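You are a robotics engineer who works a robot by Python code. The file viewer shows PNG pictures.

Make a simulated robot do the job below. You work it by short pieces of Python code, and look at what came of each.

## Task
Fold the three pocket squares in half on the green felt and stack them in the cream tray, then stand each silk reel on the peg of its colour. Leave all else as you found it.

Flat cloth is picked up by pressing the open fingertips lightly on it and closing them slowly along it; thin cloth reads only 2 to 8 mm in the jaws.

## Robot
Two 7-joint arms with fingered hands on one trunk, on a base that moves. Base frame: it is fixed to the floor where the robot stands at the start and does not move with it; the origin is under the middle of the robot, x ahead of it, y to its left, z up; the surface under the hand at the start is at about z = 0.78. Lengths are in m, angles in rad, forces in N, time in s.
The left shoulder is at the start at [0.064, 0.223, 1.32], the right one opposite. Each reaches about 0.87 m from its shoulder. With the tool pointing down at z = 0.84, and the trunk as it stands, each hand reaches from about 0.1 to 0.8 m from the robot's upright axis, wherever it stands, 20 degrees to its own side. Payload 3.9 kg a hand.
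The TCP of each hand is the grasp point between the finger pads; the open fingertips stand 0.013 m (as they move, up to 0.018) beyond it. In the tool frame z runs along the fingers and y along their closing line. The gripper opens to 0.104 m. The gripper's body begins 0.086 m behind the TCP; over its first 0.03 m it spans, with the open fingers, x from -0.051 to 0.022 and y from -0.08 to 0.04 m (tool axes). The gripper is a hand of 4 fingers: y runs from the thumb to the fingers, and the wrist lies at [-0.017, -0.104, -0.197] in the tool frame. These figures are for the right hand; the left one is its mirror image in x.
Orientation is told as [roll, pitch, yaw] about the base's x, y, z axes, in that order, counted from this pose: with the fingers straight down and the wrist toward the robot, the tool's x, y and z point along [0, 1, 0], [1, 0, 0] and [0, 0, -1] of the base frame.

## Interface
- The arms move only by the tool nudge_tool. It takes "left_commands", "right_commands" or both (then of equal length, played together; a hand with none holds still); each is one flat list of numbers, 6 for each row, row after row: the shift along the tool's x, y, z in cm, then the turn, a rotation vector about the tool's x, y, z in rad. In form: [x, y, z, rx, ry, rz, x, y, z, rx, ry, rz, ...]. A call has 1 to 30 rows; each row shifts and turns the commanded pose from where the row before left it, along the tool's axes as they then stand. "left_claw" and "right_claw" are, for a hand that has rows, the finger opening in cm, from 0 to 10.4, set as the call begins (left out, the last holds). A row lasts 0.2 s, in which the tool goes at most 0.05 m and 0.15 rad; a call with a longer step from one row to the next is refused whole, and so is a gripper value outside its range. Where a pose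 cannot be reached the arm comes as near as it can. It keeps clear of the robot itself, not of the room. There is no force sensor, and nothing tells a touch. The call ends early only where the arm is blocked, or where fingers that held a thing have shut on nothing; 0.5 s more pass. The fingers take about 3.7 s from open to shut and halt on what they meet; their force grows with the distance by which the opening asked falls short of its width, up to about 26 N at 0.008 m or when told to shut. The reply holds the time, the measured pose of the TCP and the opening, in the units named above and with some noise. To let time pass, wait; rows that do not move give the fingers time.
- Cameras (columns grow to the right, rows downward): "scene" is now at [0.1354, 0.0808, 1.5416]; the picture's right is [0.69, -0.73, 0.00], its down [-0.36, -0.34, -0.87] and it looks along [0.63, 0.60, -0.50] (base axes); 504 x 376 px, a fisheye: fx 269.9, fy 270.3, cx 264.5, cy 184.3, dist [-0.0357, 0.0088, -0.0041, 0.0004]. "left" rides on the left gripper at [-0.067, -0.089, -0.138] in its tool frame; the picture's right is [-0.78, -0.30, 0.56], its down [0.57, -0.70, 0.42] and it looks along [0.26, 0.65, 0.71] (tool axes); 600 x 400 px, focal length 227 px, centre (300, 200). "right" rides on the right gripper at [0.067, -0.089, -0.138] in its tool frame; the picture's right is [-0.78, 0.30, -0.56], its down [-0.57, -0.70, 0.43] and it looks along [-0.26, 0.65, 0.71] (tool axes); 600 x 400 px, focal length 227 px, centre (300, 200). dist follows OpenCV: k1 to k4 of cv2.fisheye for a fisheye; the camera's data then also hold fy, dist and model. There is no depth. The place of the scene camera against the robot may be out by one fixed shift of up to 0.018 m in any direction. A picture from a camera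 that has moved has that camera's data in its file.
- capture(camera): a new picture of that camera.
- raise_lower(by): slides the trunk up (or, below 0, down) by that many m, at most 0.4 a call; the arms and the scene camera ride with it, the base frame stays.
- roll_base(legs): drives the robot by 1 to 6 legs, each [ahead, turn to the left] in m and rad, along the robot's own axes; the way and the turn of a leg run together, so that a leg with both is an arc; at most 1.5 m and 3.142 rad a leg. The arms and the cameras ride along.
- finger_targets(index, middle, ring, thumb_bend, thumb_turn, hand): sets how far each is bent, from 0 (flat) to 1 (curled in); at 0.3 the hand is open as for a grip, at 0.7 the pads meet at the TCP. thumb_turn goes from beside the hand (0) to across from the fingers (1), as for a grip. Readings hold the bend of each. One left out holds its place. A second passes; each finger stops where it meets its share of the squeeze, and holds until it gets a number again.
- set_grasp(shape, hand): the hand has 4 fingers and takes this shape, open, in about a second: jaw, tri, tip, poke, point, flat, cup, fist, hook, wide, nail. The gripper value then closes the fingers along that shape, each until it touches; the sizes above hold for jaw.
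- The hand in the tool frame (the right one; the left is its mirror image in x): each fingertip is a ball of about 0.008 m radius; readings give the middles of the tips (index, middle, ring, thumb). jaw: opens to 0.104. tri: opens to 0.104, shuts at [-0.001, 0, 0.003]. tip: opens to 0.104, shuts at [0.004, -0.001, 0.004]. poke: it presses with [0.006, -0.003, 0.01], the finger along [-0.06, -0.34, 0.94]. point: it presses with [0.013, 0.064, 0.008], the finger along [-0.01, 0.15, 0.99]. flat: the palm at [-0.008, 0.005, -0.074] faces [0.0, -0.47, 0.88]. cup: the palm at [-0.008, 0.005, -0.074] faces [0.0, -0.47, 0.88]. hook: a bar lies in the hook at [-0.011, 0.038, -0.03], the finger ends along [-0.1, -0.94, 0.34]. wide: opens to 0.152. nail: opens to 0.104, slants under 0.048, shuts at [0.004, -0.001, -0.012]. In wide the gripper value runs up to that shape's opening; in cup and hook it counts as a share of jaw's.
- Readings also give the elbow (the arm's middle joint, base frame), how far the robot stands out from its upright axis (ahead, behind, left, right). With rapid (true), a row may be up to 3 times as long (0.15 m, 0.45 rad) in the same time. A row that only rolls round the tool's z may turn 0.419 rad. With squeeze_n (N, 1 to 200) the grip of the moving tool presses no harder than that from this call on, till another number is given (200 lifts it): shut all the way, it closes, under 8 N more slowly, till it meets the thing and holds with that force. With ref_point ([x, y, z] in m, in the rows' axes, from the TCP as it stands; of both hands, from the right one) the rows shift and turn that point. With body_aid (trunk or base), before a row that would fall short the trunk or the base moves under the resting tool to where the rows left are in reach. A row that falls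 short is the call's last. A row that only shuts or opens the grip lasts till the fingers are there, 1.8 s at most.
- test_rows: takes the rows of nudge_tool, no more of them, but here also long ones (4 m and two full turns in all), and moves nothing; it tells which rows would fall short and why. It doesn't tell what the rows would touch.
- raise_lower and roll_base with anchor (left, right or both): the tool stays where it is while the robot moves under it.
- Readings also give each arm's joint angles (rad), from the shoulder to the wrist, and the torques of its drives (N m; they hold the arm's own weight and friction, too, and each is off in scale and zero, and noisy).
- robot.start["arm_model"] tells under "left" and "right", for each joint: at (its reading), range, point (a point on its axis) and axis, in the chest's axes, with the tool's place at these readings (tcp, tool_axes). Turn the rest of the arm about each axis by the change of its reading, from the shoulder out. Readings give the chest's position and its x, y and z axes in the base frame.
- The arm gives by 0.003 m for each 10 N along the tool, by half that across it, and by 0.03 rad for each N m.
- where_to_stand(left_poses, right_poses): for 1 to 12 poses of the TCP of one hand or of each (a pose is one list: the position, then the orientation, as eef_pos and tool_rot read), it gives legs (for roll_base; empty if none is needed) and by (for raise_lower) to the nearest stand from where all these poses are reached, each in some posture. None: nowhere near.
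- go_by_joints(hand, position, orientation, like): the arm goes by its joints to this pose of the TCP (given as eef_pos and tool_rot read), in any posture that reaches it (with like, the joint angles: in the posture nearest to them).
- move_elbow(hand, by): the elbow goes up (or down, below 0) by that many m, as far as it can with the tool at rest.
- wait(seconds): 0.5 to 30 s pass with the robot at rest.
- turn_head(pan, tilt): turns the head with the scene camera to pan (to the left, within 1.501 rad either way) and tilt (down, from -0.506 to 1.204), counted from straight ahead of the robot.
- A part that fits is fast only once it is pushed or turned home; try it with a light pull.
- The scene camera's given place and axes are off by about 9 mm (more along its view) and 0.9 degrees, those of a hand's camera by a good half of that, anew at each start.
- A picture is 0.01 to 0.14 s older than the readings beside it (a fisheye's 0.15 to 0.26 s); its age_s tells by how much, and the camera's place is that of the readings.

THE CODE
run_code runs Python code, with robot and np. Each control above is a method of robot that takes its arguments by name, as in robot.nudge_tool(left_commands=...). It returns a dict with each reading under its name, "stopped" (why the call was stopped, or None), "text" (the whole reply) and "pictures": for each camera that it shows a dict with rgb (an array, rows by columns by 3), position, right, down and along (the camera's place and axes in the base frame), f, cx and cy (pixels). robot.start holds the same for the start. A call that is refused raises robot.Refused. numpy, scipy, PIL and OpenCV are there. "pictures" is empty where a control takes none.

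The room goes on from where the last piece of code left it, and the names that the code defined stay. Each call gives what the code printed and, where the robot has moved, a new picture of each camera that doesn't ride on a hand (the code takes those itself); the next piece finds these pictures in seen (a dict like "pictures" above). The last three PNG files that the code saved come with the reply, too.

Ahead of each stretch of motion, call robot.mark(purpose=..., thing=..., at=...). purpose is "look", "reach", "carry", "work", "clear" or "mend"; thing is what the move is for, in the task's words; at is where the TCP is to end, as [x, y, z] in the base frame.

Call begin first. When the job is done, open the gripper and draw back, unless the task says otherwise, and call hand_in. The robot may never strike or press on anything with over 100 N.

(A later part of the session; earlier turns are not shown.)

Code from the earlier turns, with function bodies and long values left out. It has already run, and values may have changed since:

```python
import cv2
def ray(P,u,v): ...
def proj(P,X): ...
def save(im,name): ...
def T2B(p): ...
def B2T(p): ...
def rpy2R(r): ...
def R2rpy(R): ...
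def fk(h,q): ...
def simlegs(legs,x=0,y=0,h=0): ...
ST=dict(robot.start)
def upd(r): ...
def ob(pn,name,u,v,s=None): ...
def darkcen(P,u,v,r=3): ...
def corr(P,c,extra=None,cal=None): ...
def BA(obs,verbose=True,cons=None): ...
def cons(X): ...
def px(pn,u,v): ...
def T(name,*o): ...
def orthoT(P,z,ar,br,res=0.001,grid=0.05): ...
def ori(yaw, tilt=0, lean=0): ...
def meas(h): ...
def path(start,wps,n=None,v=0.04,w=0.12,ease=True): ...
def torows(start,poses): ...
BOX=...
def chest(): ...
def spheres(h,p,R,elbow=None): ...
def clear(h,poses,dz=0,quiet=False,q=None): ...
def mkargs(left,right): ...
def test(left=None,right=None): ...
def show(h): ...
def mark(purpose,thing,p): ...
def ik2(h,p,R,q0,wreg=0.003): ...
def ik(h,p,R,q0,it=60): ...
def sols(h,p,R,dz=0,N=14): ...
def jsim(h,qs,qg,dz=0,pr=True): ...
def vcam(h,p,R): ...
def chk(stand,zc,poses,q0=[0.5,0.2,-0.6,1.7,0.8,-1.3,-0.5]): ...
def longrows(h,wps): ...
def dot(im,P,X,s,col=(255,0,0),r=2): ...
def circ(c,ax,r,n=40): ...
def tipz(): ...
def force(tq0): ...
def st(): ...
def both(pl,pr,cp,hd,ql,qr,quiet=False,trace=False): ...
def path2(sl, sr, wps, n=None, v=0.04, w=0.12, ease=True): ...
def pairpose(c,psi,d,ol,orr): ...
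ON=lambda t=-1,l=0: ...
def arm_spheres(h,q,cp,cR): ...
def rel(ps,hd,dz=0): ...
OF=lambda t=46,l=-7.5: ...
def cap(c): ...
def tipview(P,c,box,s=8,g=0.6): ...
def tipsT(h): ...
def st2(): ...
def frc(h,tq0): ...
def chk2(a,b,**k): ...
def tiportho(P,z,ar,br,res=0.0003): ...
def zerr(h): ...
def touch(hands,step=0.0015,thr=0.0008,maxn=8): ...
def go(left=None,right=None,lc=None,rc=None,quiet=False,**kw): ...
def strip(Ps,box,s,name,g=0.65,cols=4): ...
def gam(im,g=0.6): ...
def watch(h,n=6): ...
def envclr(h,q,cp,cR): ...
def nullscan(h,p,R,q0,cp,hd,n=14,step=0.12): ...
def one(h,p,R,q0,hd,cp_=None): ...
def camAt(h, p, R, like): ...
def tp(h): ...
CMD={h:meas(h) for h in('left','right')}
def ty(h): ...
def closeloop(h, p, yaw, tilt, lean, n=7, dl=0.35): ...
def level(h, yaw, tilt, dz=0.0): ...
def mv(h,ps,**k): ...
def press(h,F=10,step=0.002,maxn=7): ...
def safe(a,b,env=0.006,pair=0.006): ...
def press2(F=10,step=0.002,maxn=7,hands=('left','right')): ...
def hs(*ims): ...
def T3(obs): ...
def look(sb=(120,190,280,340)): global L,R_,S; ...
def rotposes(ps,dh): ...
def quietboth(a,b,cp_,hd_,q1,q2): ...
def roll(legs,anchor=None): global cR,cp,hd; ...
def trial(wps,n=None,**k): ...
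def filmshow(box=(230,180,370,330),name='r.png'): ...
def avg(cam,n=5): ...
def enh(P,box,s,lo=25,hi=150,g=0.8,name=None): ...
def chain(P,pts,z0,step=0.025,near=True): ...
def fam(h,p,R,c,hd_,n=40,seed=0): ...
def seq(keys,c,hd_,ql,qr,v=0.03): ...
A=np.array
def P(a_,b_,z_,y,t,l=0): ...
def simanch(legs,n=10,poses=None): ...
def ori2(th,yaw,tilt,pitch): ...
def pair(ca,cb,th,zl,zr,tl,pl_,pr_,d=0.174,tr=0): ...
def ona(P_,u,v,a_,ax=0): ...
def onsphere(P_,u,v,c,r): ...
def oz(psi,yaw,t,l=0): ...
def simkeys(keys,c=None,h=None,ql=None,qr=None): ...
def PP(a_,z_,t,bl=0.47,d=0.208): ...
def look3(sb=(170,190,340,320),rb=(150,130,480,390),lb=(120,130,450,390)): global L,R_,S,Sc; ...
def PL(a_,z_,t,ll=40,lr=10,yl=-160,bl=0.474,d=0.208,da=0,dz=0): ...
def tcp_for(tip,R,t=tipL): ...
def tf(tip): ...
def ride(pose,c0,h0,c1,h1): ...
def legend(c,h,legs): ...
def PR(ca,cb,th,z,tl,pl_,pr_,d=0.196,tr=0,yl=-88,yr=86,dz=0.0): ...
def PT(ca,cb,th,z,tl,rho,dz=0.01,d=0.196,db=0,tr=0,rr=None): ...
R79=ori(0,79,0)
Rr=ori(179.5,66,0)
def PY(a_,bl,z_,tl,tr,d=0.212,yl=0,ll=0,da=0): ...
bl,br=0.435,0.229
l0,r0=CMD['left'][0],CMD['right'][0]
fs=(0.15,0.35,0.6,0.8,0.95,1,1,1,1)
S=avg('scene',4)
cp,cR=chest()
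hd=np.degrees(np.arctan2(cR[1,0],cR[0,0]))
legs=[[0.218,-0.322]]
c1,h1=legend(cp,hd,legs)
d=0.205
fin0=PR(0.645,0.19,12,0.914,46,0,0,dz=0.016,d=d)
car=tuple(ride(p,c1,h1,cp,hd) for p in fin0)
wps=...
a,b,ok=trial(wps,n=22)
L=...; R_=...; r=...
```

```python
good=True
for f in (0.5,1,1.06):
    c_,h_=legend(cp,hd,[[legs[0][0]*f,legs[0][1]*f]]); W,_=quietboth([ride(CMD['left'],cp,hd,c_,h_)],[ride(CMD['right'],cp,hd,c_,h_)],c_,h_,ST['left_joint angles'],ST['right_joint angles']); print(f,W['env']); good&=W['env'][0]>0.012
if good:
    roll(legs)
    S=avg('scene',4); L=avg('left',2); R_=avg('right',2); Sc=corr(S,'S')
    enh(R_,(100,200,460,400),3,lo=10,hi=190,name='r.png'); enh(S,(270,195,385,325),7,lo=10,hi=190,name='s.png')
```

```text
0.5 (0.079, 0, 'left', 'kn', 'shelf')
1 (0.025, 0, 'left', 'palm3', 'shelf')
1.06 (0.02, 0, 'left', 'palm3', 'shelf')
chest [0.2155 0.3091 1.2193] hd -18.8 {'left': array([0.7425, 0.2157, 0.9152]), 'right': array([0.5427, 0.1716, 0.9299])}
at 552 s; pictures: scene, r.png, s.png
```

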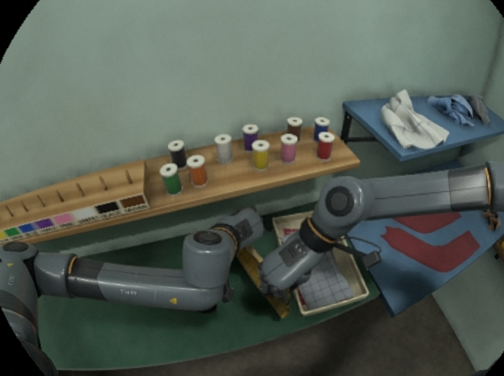

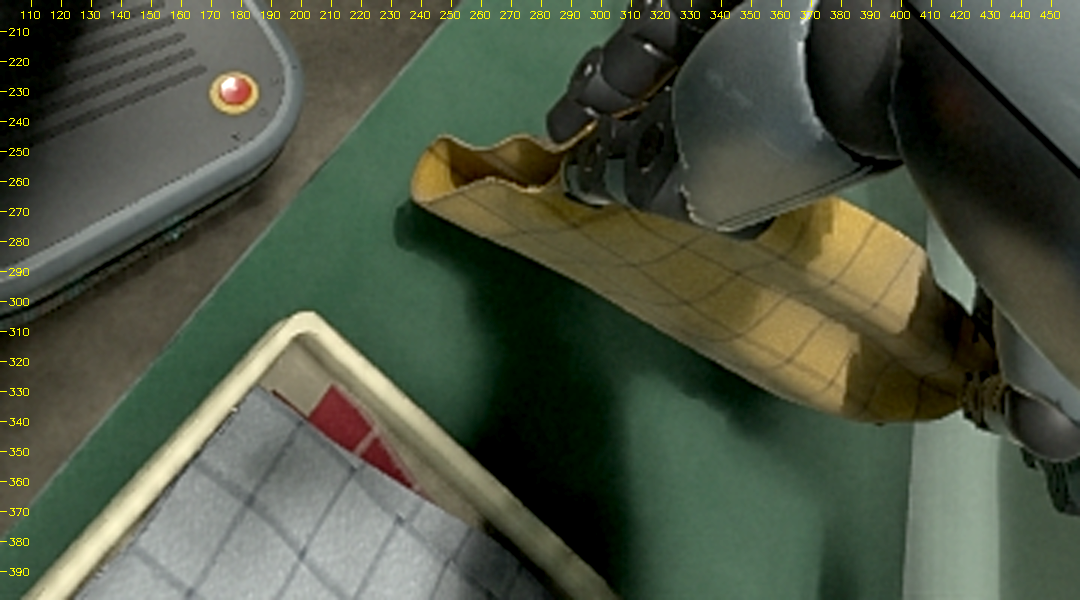

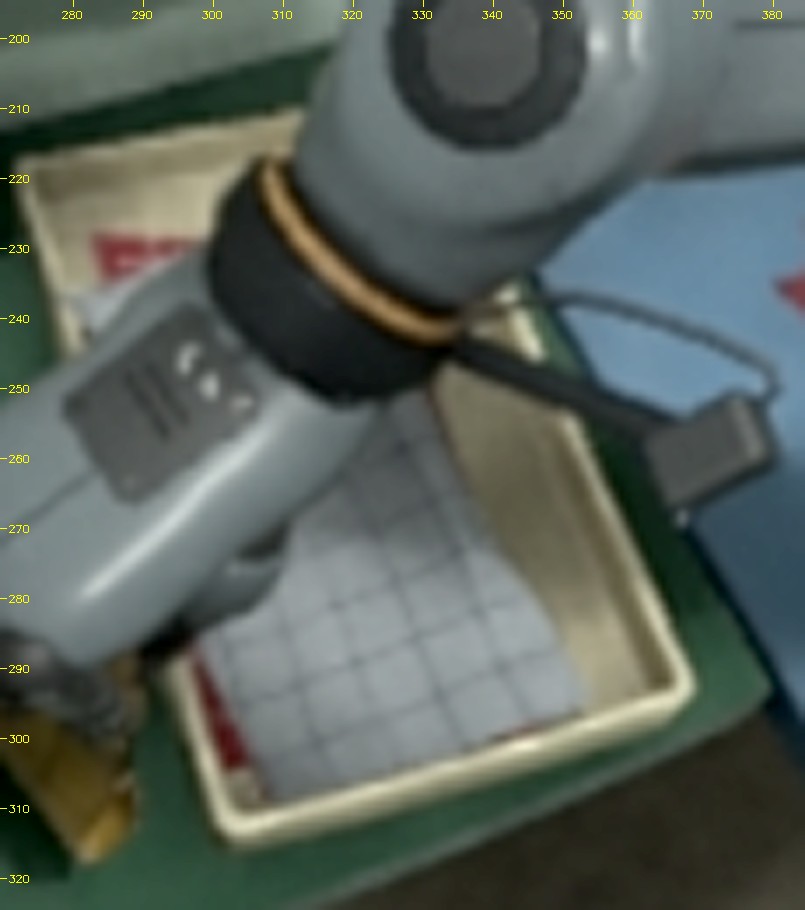

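```python
print('near end',T3([(Sc,283,317),(R_,238,262)]))
pl_,pr_=meas('left')[0],meas('right')[0]; n_=np.cross(pl_-pr_,[0,0,1]); n_/=np.linalg.norm(n_)
def onplane(P_,u,v,p,n):
    o,d=ray(P_,u,v); o=B2T(o); d=B2T(d); return (o+d*((p-o)@n)/(d@n)).round(3)
print([onplane(L,*uv,pl_,n_) for uv in ((379,273),(420,220),(470,160),(550,45))])
print('tray NL',ona(R_,202,304,0.801,2).round(3),'left rim',ona(R_,303,395,0.801,2).round(3),'grey NL',ona(R_,186,329,0.795,2).round(3))
cp,cR=chest(); hd=np.degrees(np.arctan2(cR[1,0],cR[0,0])); ca=0.655
def PTy(ca,cb,th,z,tl,rho,**k): return PT(ca,cb,th,z,tl,rho,d=0.205,**k)
w1=[PTy(0.645,0.15,7,0.922,50,3,dz=0.018,rr=2),PTy(0.65,0.06,0,0.921,50,12,dz=0.018,rr=8),PTy(ca,-0.018,-2,0.912,49,20,dz=0.018,rr=14)]
w2=[PTy(ca,-0.015,-2,0.893,45,21,dz=0.012,rr=15),PTy(ca,0.012,-3,0.863,38,23,dz=0.005,rr=17),PTy(ca,0.042,-3,0.841,32,26,dz=0.002,rr=19),PTy(ca,0.063,-3,0.829,28,28,dz=0.002,rr=20)]
simkeys([(CMD['left'],CMD['right'])]+w1+w2)
```

```text
near end [0.529 0.172 0.832]
[array([0.832, 0.235, 0.802]), array([0.733, 0.213, 0.807]), array([0.67 , 0.2  , 0.806]), array([0.607, 0.186, 0.816])]
tray NL [0.526 0.126 0.801] left rim [0.676 0.113 0.801] grey NL [0.529 0.102 0.795]
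[0.7467 0.1625 0.922 ] [0.5433 0.1375 0.94  ] (0.023, 2, 'left', 'palm2', 'shelf') 0.027 0.0 (0.32, 0, 'left', 4) 0.343 0.368 
     [ 0.8   0.88 -1.4   2.08 -0.21 -1.03  0.53] [ 1.44  1.22 -1.76  2.03 -0.96  0.77  1.85]
[0.7525 0.06   0.921 ] [0.5475 0.06   0.939 ] (0.023, 0, 'left', 'palm2', 'shelf') 0.027 0.0 (0.44, 0, 'left', 4) 0.348 0.432 
     [ 0.84  0.64 -1.38  1.79 -0.33 -0.82  0.62] [ 1.46  1.39 -1.8   2.02 -1.01  0.82  1.86]
[ 0.7574 -0.0216  0.912 ] [ 0.5526 -0.0144  0.93  ] (0.021, 5, 'left', 'kn', 'brk1') 0.031 0.0 (0.49, 0, 'right', 4) 0.35 0.494 
     [ 0.83  0.39 -1.32  1.46 -0.52 -0.65  0.79] [ 1.45  1.47 -1.81  1.94 -1.06  0.89  1.79]
[ 0.7574 -0.0186  0.893 ] [ 0.5526 -0.0114  0.905 ] (0.021, 0, 'left', 'kn', 'brk1') 0.036 0.0 (0.57, 0, 'right', 4) 0.369 0.5 
     [ 0.8   0.4  -1.31  1.43 -0.52 -0.57  0.83] [ 1.41  1.43 -1.82  1.92 -1.11  0.84  1.81]
[0.7574 0.0066 0.863 ] [0.5526 0.0174 0.868 ] (0.023, 0, 'left', 'kn', 'brk1') 0.042 0.0 (0.59, 0, 'right', 4) 0.371 0.5 
     [ 0.73  0.47 -1.27  1.43 -0.56 -0.39  0.91] [ 1.38  1.31 -1.84  1.92 -1.25  0.75  1.98]
[0.7574 0.0366 0.841 ] [0.5526 0.0474 0.843 ] (0.041, 0, 'right', 'housing', 'bshelf') 0.043 0.0 (0.6, 0, 'right', 4) 0.372 0.499 
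     [ 0.61  0.52 -1.17  1.43 -0.63 -0.2   0.96] [ 1.37  1.18 -1.84  1.9  -1.38  0.72  2.16]
[0.7574 0.0576 0.829 ] [0.5526 0.0684 0.831 ] (0.063, 1, 'left', 'thumbbase', 'table') 0.043 0.0 (0.61, 0, 'right', 4) 0.374 0.499 
     [ 0.54  0.54 -1.09  1.42 -0.65 -0.07  0.97] [ 1.37  1.1  -1.84  1.89 -1.46  0.71  2.27]
at 552 s; pictures: none, as the robot has not moved
```

```python
a,b,ok=trial(w1,n=13)
if ok:
    r=go(a,b); print(r['stopped'])
    S=avg('scene',3); L=avg('left',2); R_=avg('right',2); Sc=corr(S,'S')
    enh(R_,(150,170,480,400),4,lo=5,hi=170,name='r.png'); enh(L,(250,0,600,400),3,lo=5,hi=150,name='l.png')
```

```text
{'env': (0.021, 12, 'left', 'kn', 'brk1'), 'pair': (0.027, 3, 'flange', 'kn'), 'ik': (0.0, 12, 'right'), 'marg': (0.34, 0, 'left', 4), 'swmin': (0.346, 0, 'left'), 'swmax': (0.494, 12, 'left')} 
   ql [ 0.83  0.39 -1.32  1.46 -0.52 -0.65  0.79] qr [ 1.45  1.47 -1.81  1.94 -1.06  0.89  1.79]
True reach ok
left t 555.6 pos [ 0.7565 -0.0225  0.9113] err [-0.001  -0.001  -0.0007] rot [ 0.004 -0.003  0.006] w 0.0 tq [15.48, 0.68, 6.79, 3.43, -0.74, -0.53, 0.1]
right t 555.6 pos [ 0.5525 -0.0161  0.9291] err [-0.0001 -0.0017 -0.0009] rot [ 0.001 -0.002  0.001] w 0.0 tq [13.04, 4.58, 7.33, -0.21, 1.25, 0.6, 0.08]
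None
at 556 s; pictures: scene, r.png, l.png
```

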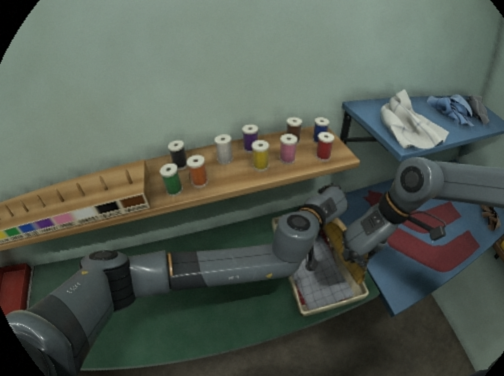

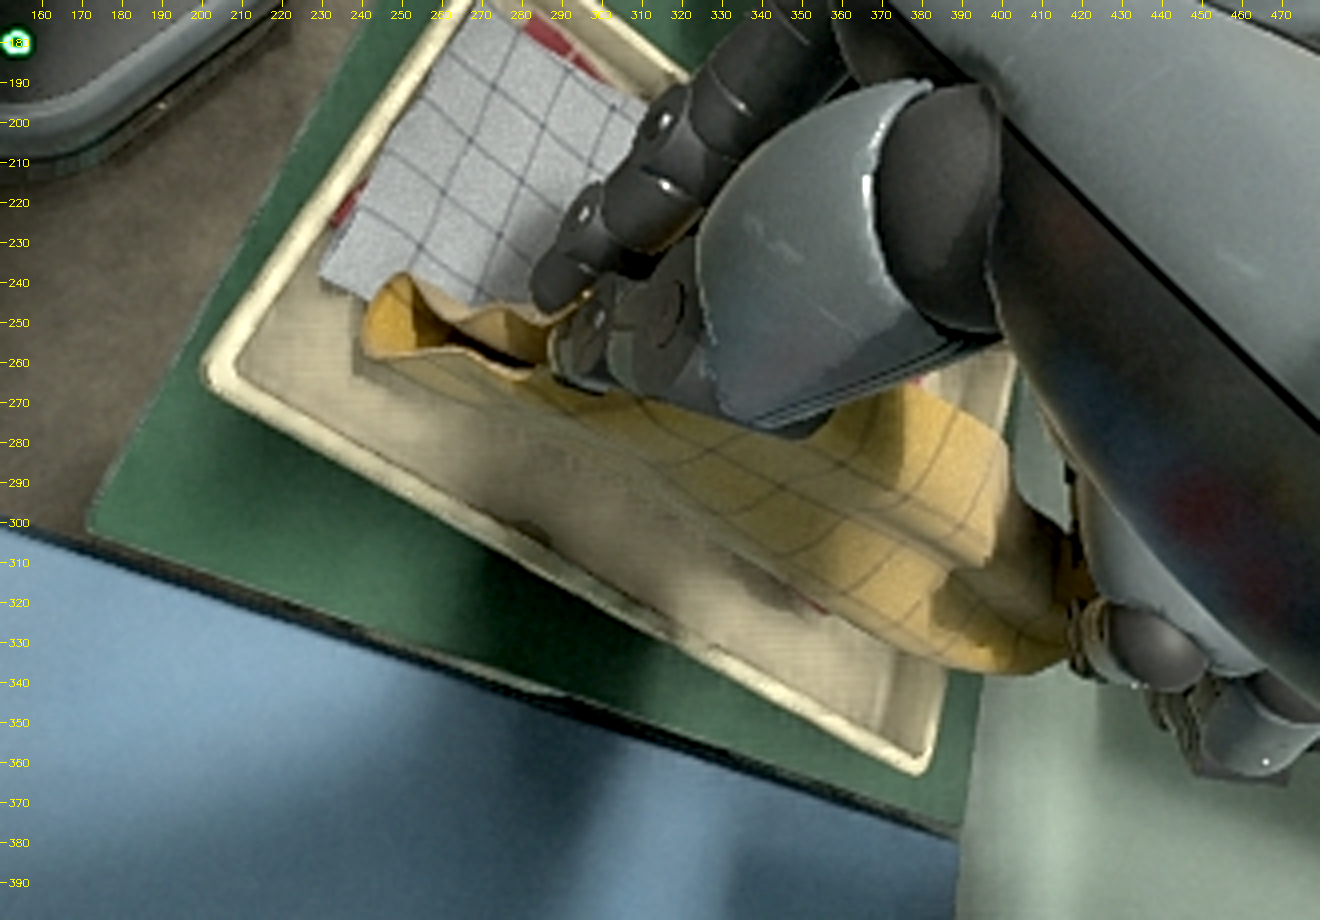

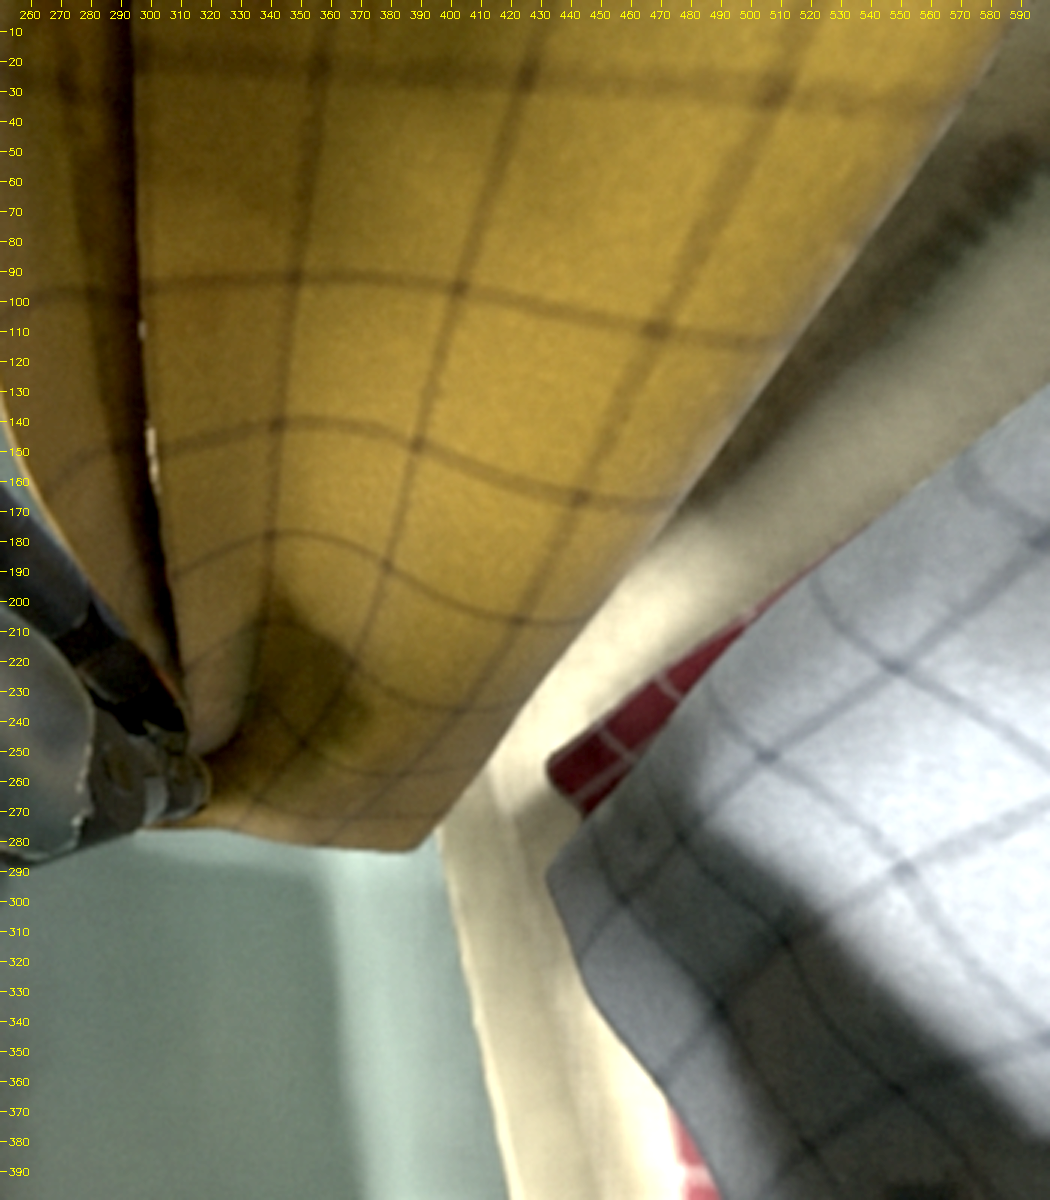

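```python
a,b,ok=trial(w2,n=12)
if ok:
    r=go(a,b); print(r['stopped'],tipsT('right'),tipsT('left'))
    S=avg('scene',3); L=avg('left',2); R_=avg('right',2); Sc=corr(S,'S')
    enh(R_,(130,170,480,400),4,lo=5,hi=170,name='r.png'); enh(L,(230,0,600,400),3,lo=5,hi=150,name='l.png'); enh(S,(270,195,385,325),7,lo=10,hi=190,name='s.png')
```

```text
{'env': (0.021, 0, 'left', 'kn', 'brk1'), 'pair': (0.037, 0, 'flange', 'kn'), 'ik': (0.0, 11, 'right'), 'marg': (0.57, 0, 'right', 4), 'swmin': (0.369, 0, 'right'), 'swmax': (0.5, 3, 'left')} 
   ql [ 0.53  0.54 -1.1   1.43 -0.63 -0.08  0.96] qr [ 1.36  1.11 -1.83  1.89 -1.47  0.72  2.27]
True reach ok
left t 558.4 pos [0.7577 0.0567 0.8292] err [ 0.0003 -0.0009  0.0002] rot [-0.001  0.003  0.003] w 0.0 tq [13.58, 0.08, 5.01, 5.53, -0.26, 0.1, 0.19]
right t 558.4 pos [0.5532 0.0679 0.831 ] err [ 0.0006 -0.0004  0.    ] rot [-0.004  0.002 -0.001] w 0.0 tq [14.3, 3.45, 7.14, -0.14, 1.03, -0.24, -0.12]
None [[0.5464 0.069  0.8281]
 [0.5653 0.0709 0.8253]
 [0.5818 0.065  0.8308]
 [0.5565 0.06   0.8305]] [[0.753  0.0494 0.8244]
 [0.7691 0.0532 0.8315]
 [0.7841 0.0624 0.8409]
 [0.7605 0.0647 0.8208]]
at 558 s; pictures: scene, r.png, l.png, s.png
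```

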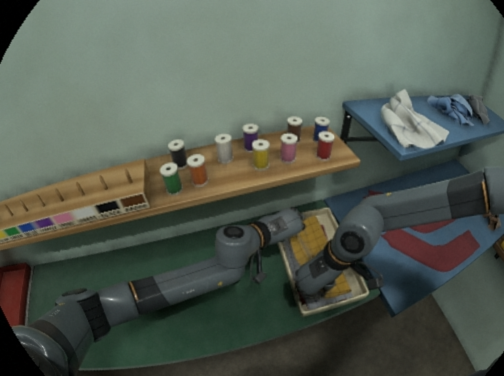

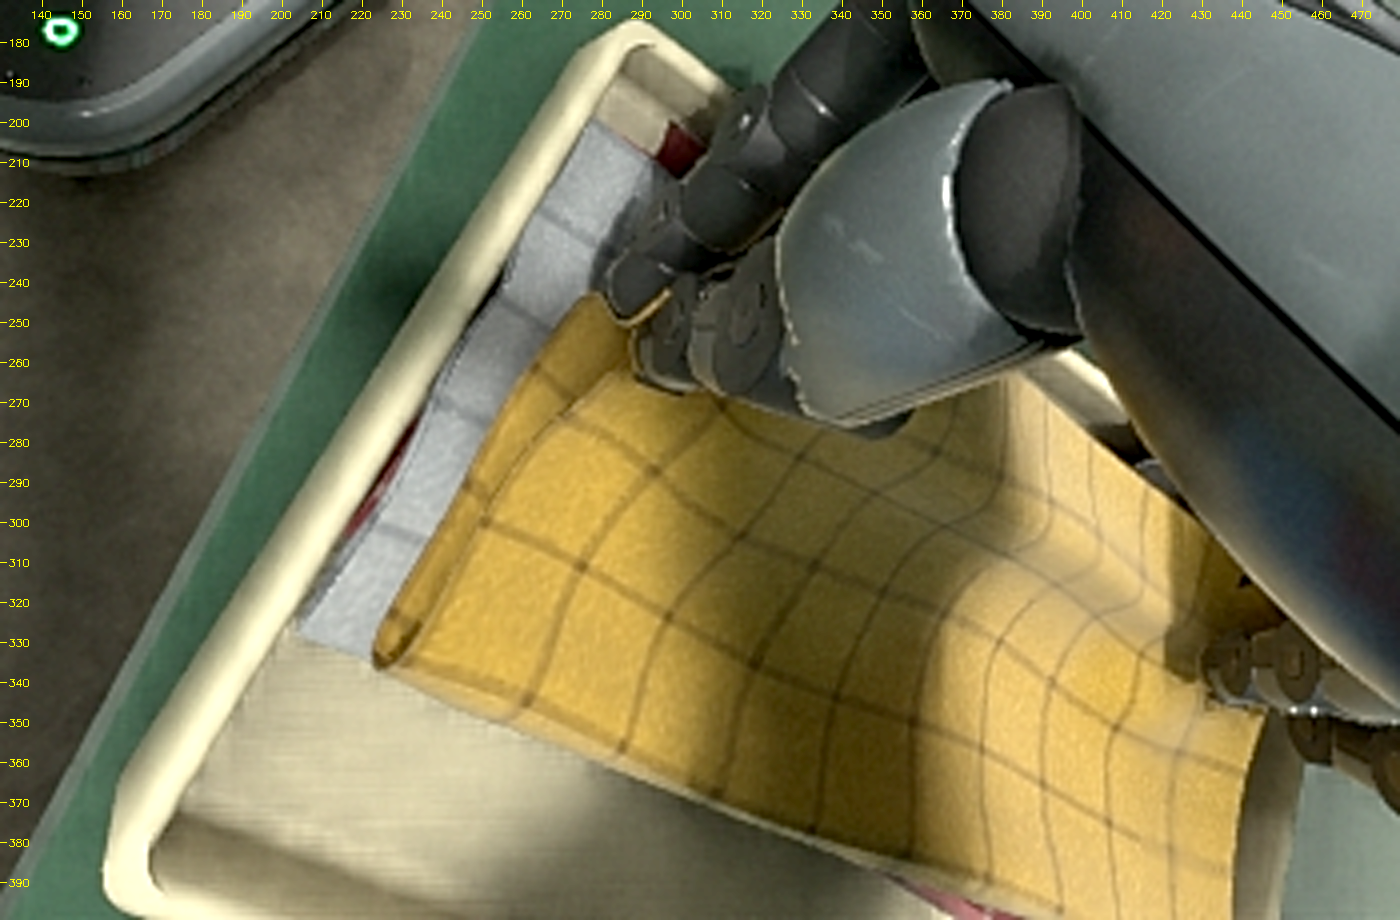

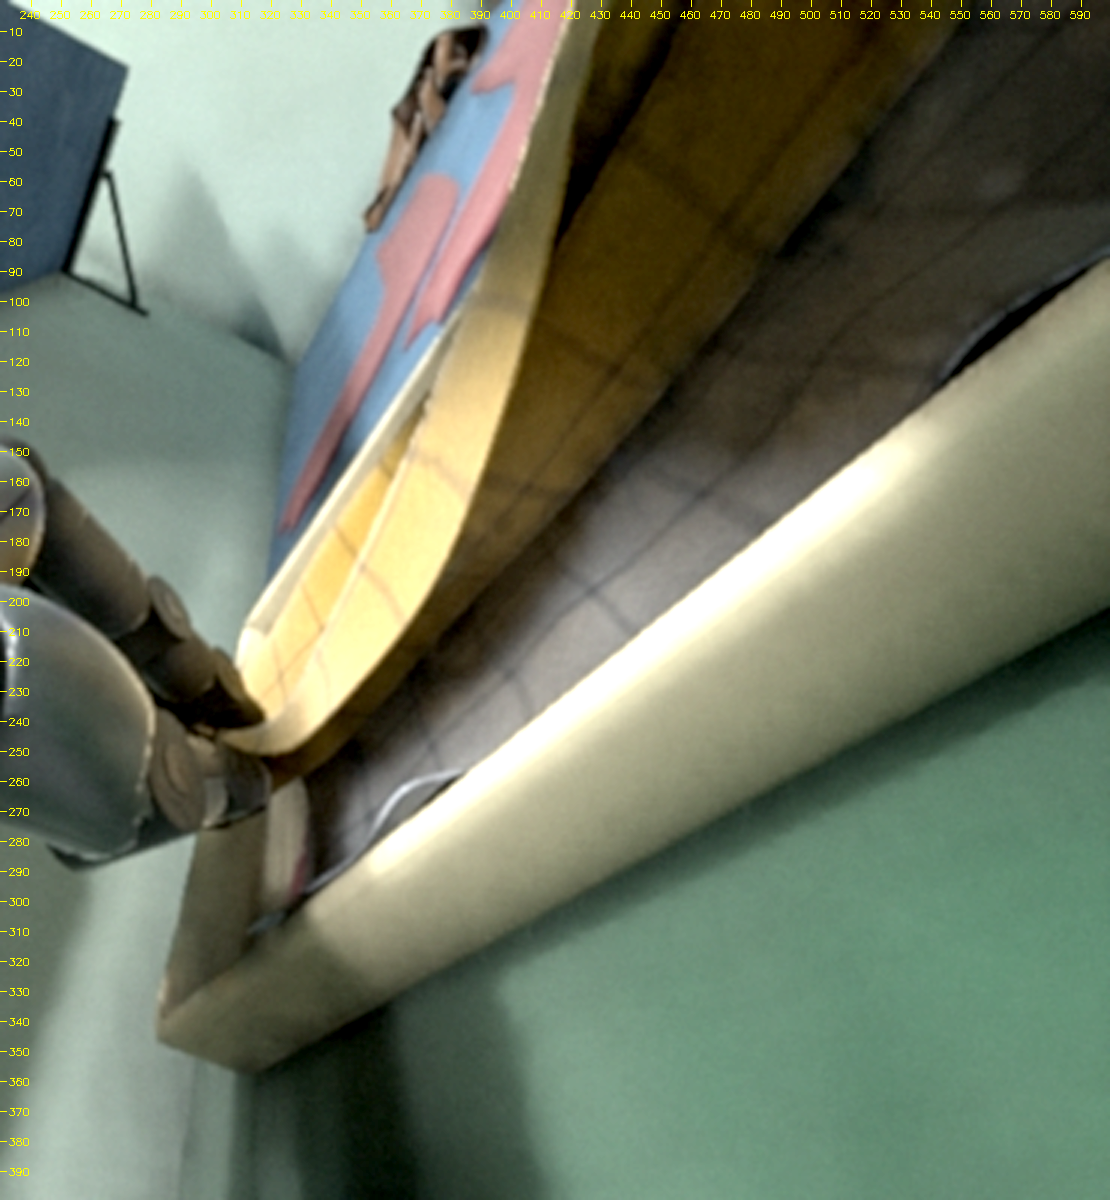

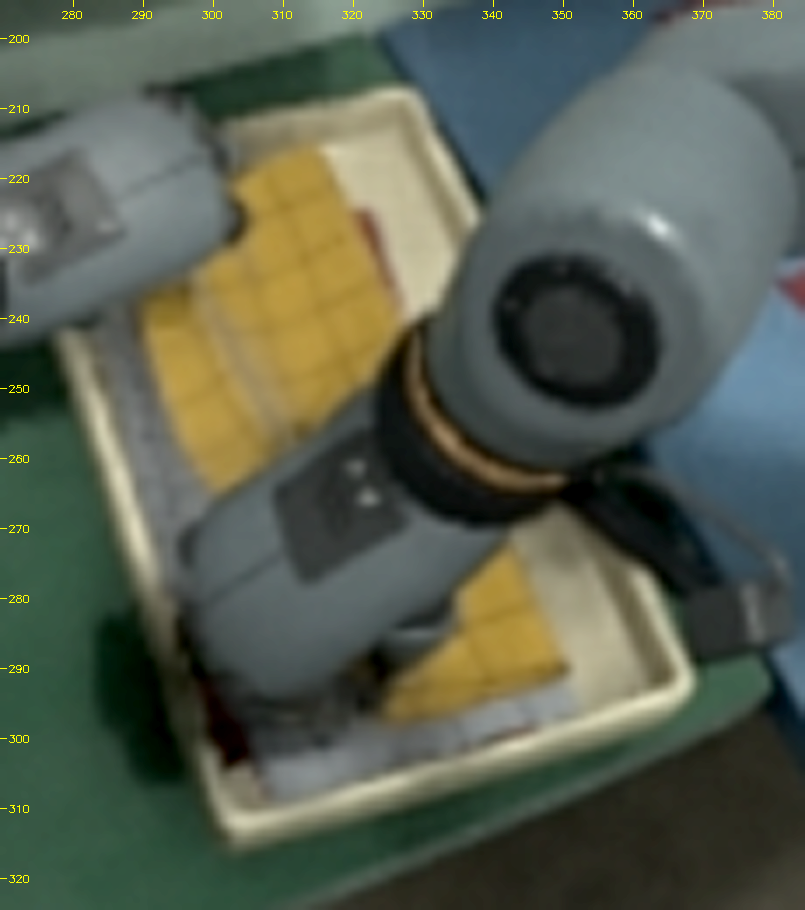

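```python
mark('clear','yellow pocket square',A([0.745,0.13,0.87]))
pp=PTy(ca-0.007,0.062,-3,0.826,28,28,dz=0.002,rr=20)
r=go([pp[0]]*4,[pp[1]]*4,lc=2.0,rc=2.0,quiet=True); print(ST['left_grip_width'],ST['right_grip_width'],tipsT('right')[:,2],tipsT('left')[:,2])
a,b,ok=trial([PTy(ca-0.007,0.077,-3,0.838,28,28,dz=0.002,rr=20),PTy(ca-0.007,0.10,-3,0.86,32,24,dz=0.004,rr=16),PTy(ca-0.017,0.13,-2,0.875,37,18,dz=0.012,rr=10)],n=8)
if ok:
    r=go(a,b,quiet=True); print(r['stopped'])
    S=avg('scene',5); L=avg('left',2); R_=avg('right',2); Sc=corr(S,'S'); enh(S,(270,195,385,325),7,lo=10,hi=190,name='s.png')
    enh(R_,(130,220,480,400),4,lo=5,hi=170,name='r.png'); enh(L,(280,0,600,330),3,lo=5,hi=150,name='l.png')
```

```text
0.02 0.0212 [0.8178 0.8184 0.8229 0.8312] [0.8283 0.836  0.8463 0.8139]
{'env': (0.041, 5, 'left', 'wrist', 'shelf'), 'pair': (0.045, 3, 'cam', 'kn'), 'ik': (0.0, 7, 'right'), 'marg': (0.47, 7, 'right', 4), 'swmin': (0.339, 7, 'right'), 'swmax': (0.491, 0, 'left')} 
   ql [ 0.71  0.89 -1.37  1.86 -0.45 -0.48  0.9 ] qr [ 1.42  1.15 -1.8   2.04 -1.3   0.67  2.26]
True reach ok
None
at 561 s; pictures: scene, s.png, r.png, l.png
```

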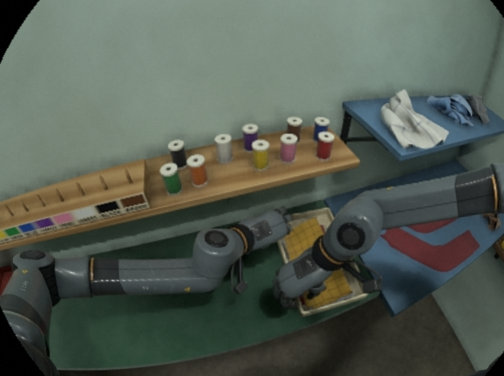

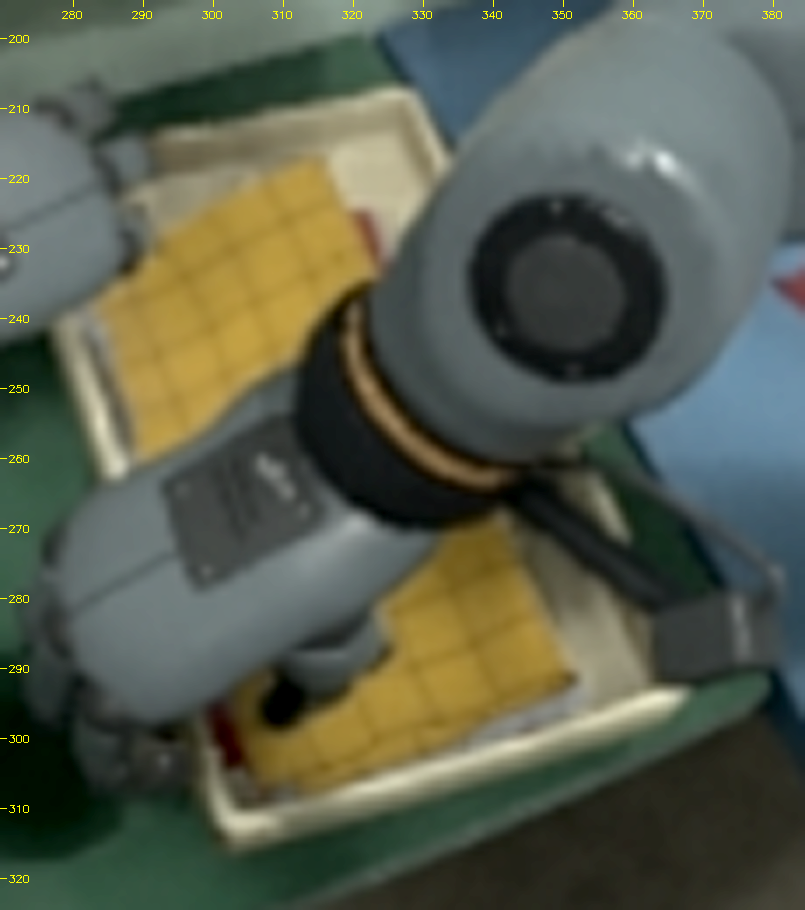

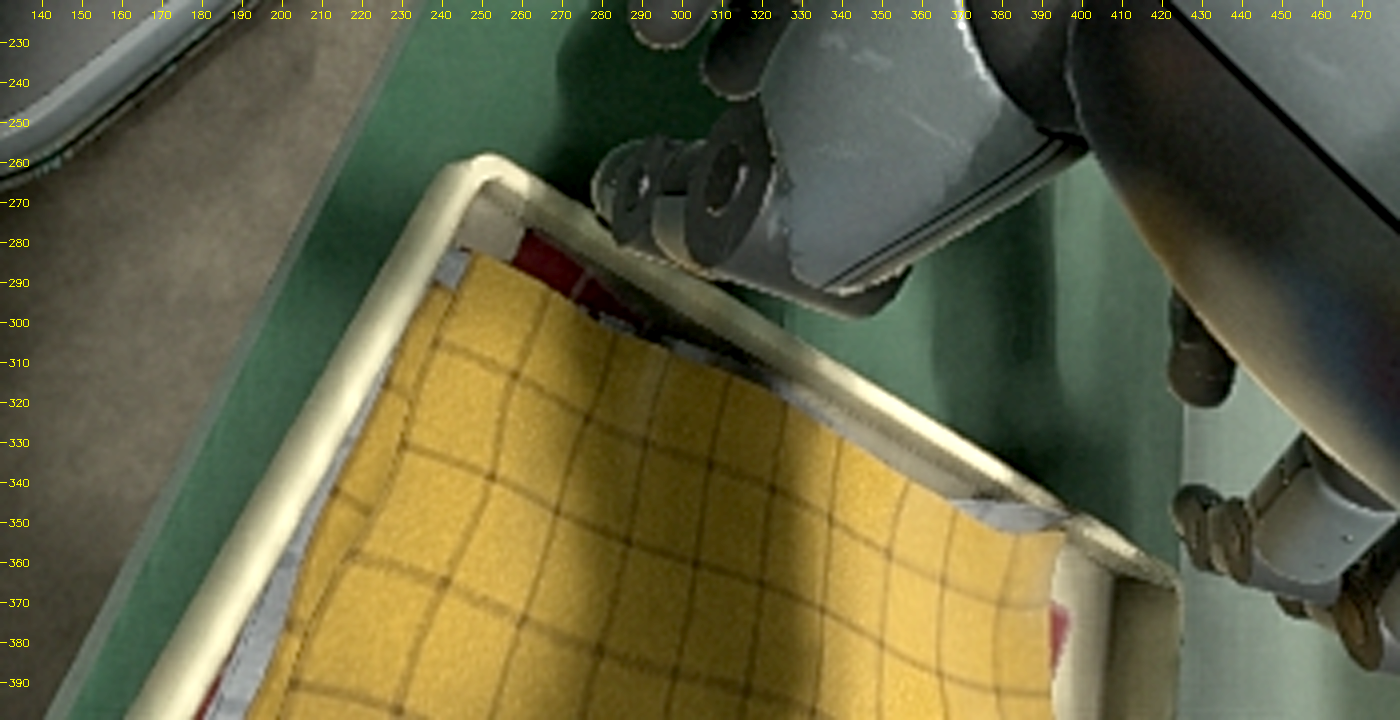

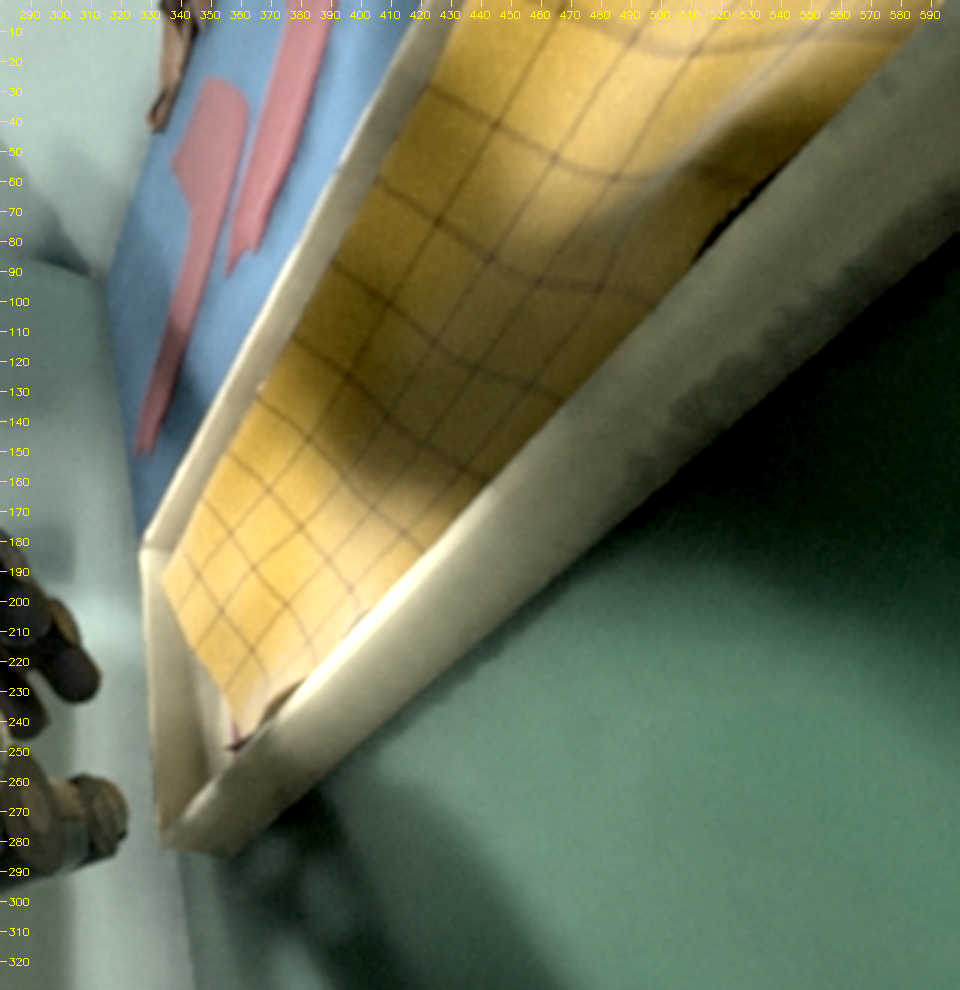

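```python
print(ST['trunk travel left (down, up)'],ST['stands out']); print(BOX)
REEL={'red':(0.749,0.012),'blue':(0.807,-0.0095),'brown':(0.824,0.050),'pink':(0.764,0.088),'yellow':(0.7595,0.148),'purple':(0.823,0.150),'white':(0.804,0.211),'orange':(0.753,0.272),'black':(0.818,0.305),'green':(0.746,0.323)}
PEG={c:(0.7455,0.398+0.052*i) for i,c in enumerate('brown black white pink purple blue green yellow orange red'.split())}
S=avg('scene',6); enh(S,(0,100,370,250),3,lo=10,hi=200,name='s.png')
```

```text
[-0.672, 0.268] [0.59, 0.24, 0.48, 0.49]
{'shelf': ([0.707, -0.063, 1.051], [0.87, 0.9, 1.066]), 'rack': ([0.713, 0.373, 1.066], [0.84, 0.893, 1.108]), 'wall': ([0.866, -2, 0], [1, 3, 3]), 'wshelf': ([0.625, 0.942, 1.098], [0.87, 2, 1.122]), 'bshelf': ([0.645, -1, 1.098], [0.87, -0.103, 1.128]), 'wbrk': ([0.7, 0.95, 0.97], [0.87, 0.99, 1.1]), 'bbrk': ([0.7, -0.15, 0.97], [0.87, -0.11, 1.1]), 'wtable': ([0.25, 0.935, 0.7], [0.87, 2, 0.785]), 'btable': ([0.42, -1, 0.7], [0.87, -0.095, 0.79]), 'bcloth': ([0.65, -0.4, 1.12], [0.87, -0.125, 1.19]), 'wcloth': ([0.63, 0.99, 1.12], [0.87, 1.3, 1.17]), 'brk1': ([0.76, -0.045, 1.0], [0.87, -0.02, 1.05]), 'brk2': ([0.76, 0.855, 1.0], [0.87, 0.885, 1.05]), 'brk1b': ([0.82, -0.045, 0.95], [0.87, -0.02, 1.05]), 'table': ([0.497, -0.095, 0.7], [0.87, 0.935, 0.772])}
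at 561 s; pictures: s.png
```

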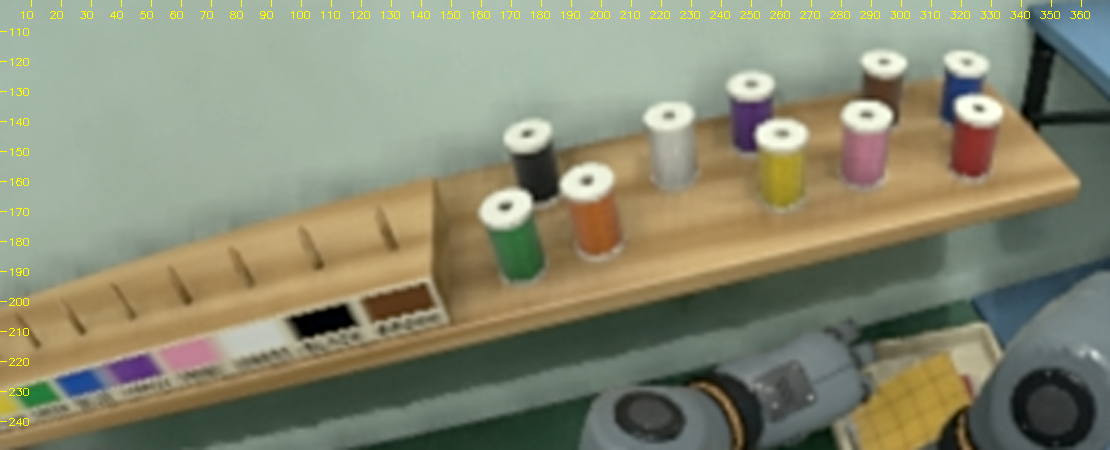

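```python
S=avg('scene',4); save(cv2.resize(S['rgb'],None,fx=2,fy=2,interpolation=cv2.INTER_CUBIC),'s.png')
print(CMD, meas('left'))
```

```text
{'left': (array([0.7404, 0.1264, 0.875 ]), array([[ 0.7989, -0.007 ,  0.6014],
       [ 0.1925, -0.9443, -0.2668],
       [ 0.5698,  0.3289, -0.7531]])), 'right': (array([0.5356, 0.1336, 0.887 ]), array([[-0.9945,  0.1045, -0.    ],
       [ 0.1029,  0.9794, -0.1736],
       [-0.0182, -0.1727, -0.9848]]))} (array([0.7407, 0.1253, 0.875 ]), array([[ 0.7991, -0.0087,  0.6012],
       [ 0.1905, -0.9447, -0.2669],
       [ 0.5702,  0.3278, -0.7532]]))
at 561 s; pictures: s.png
```

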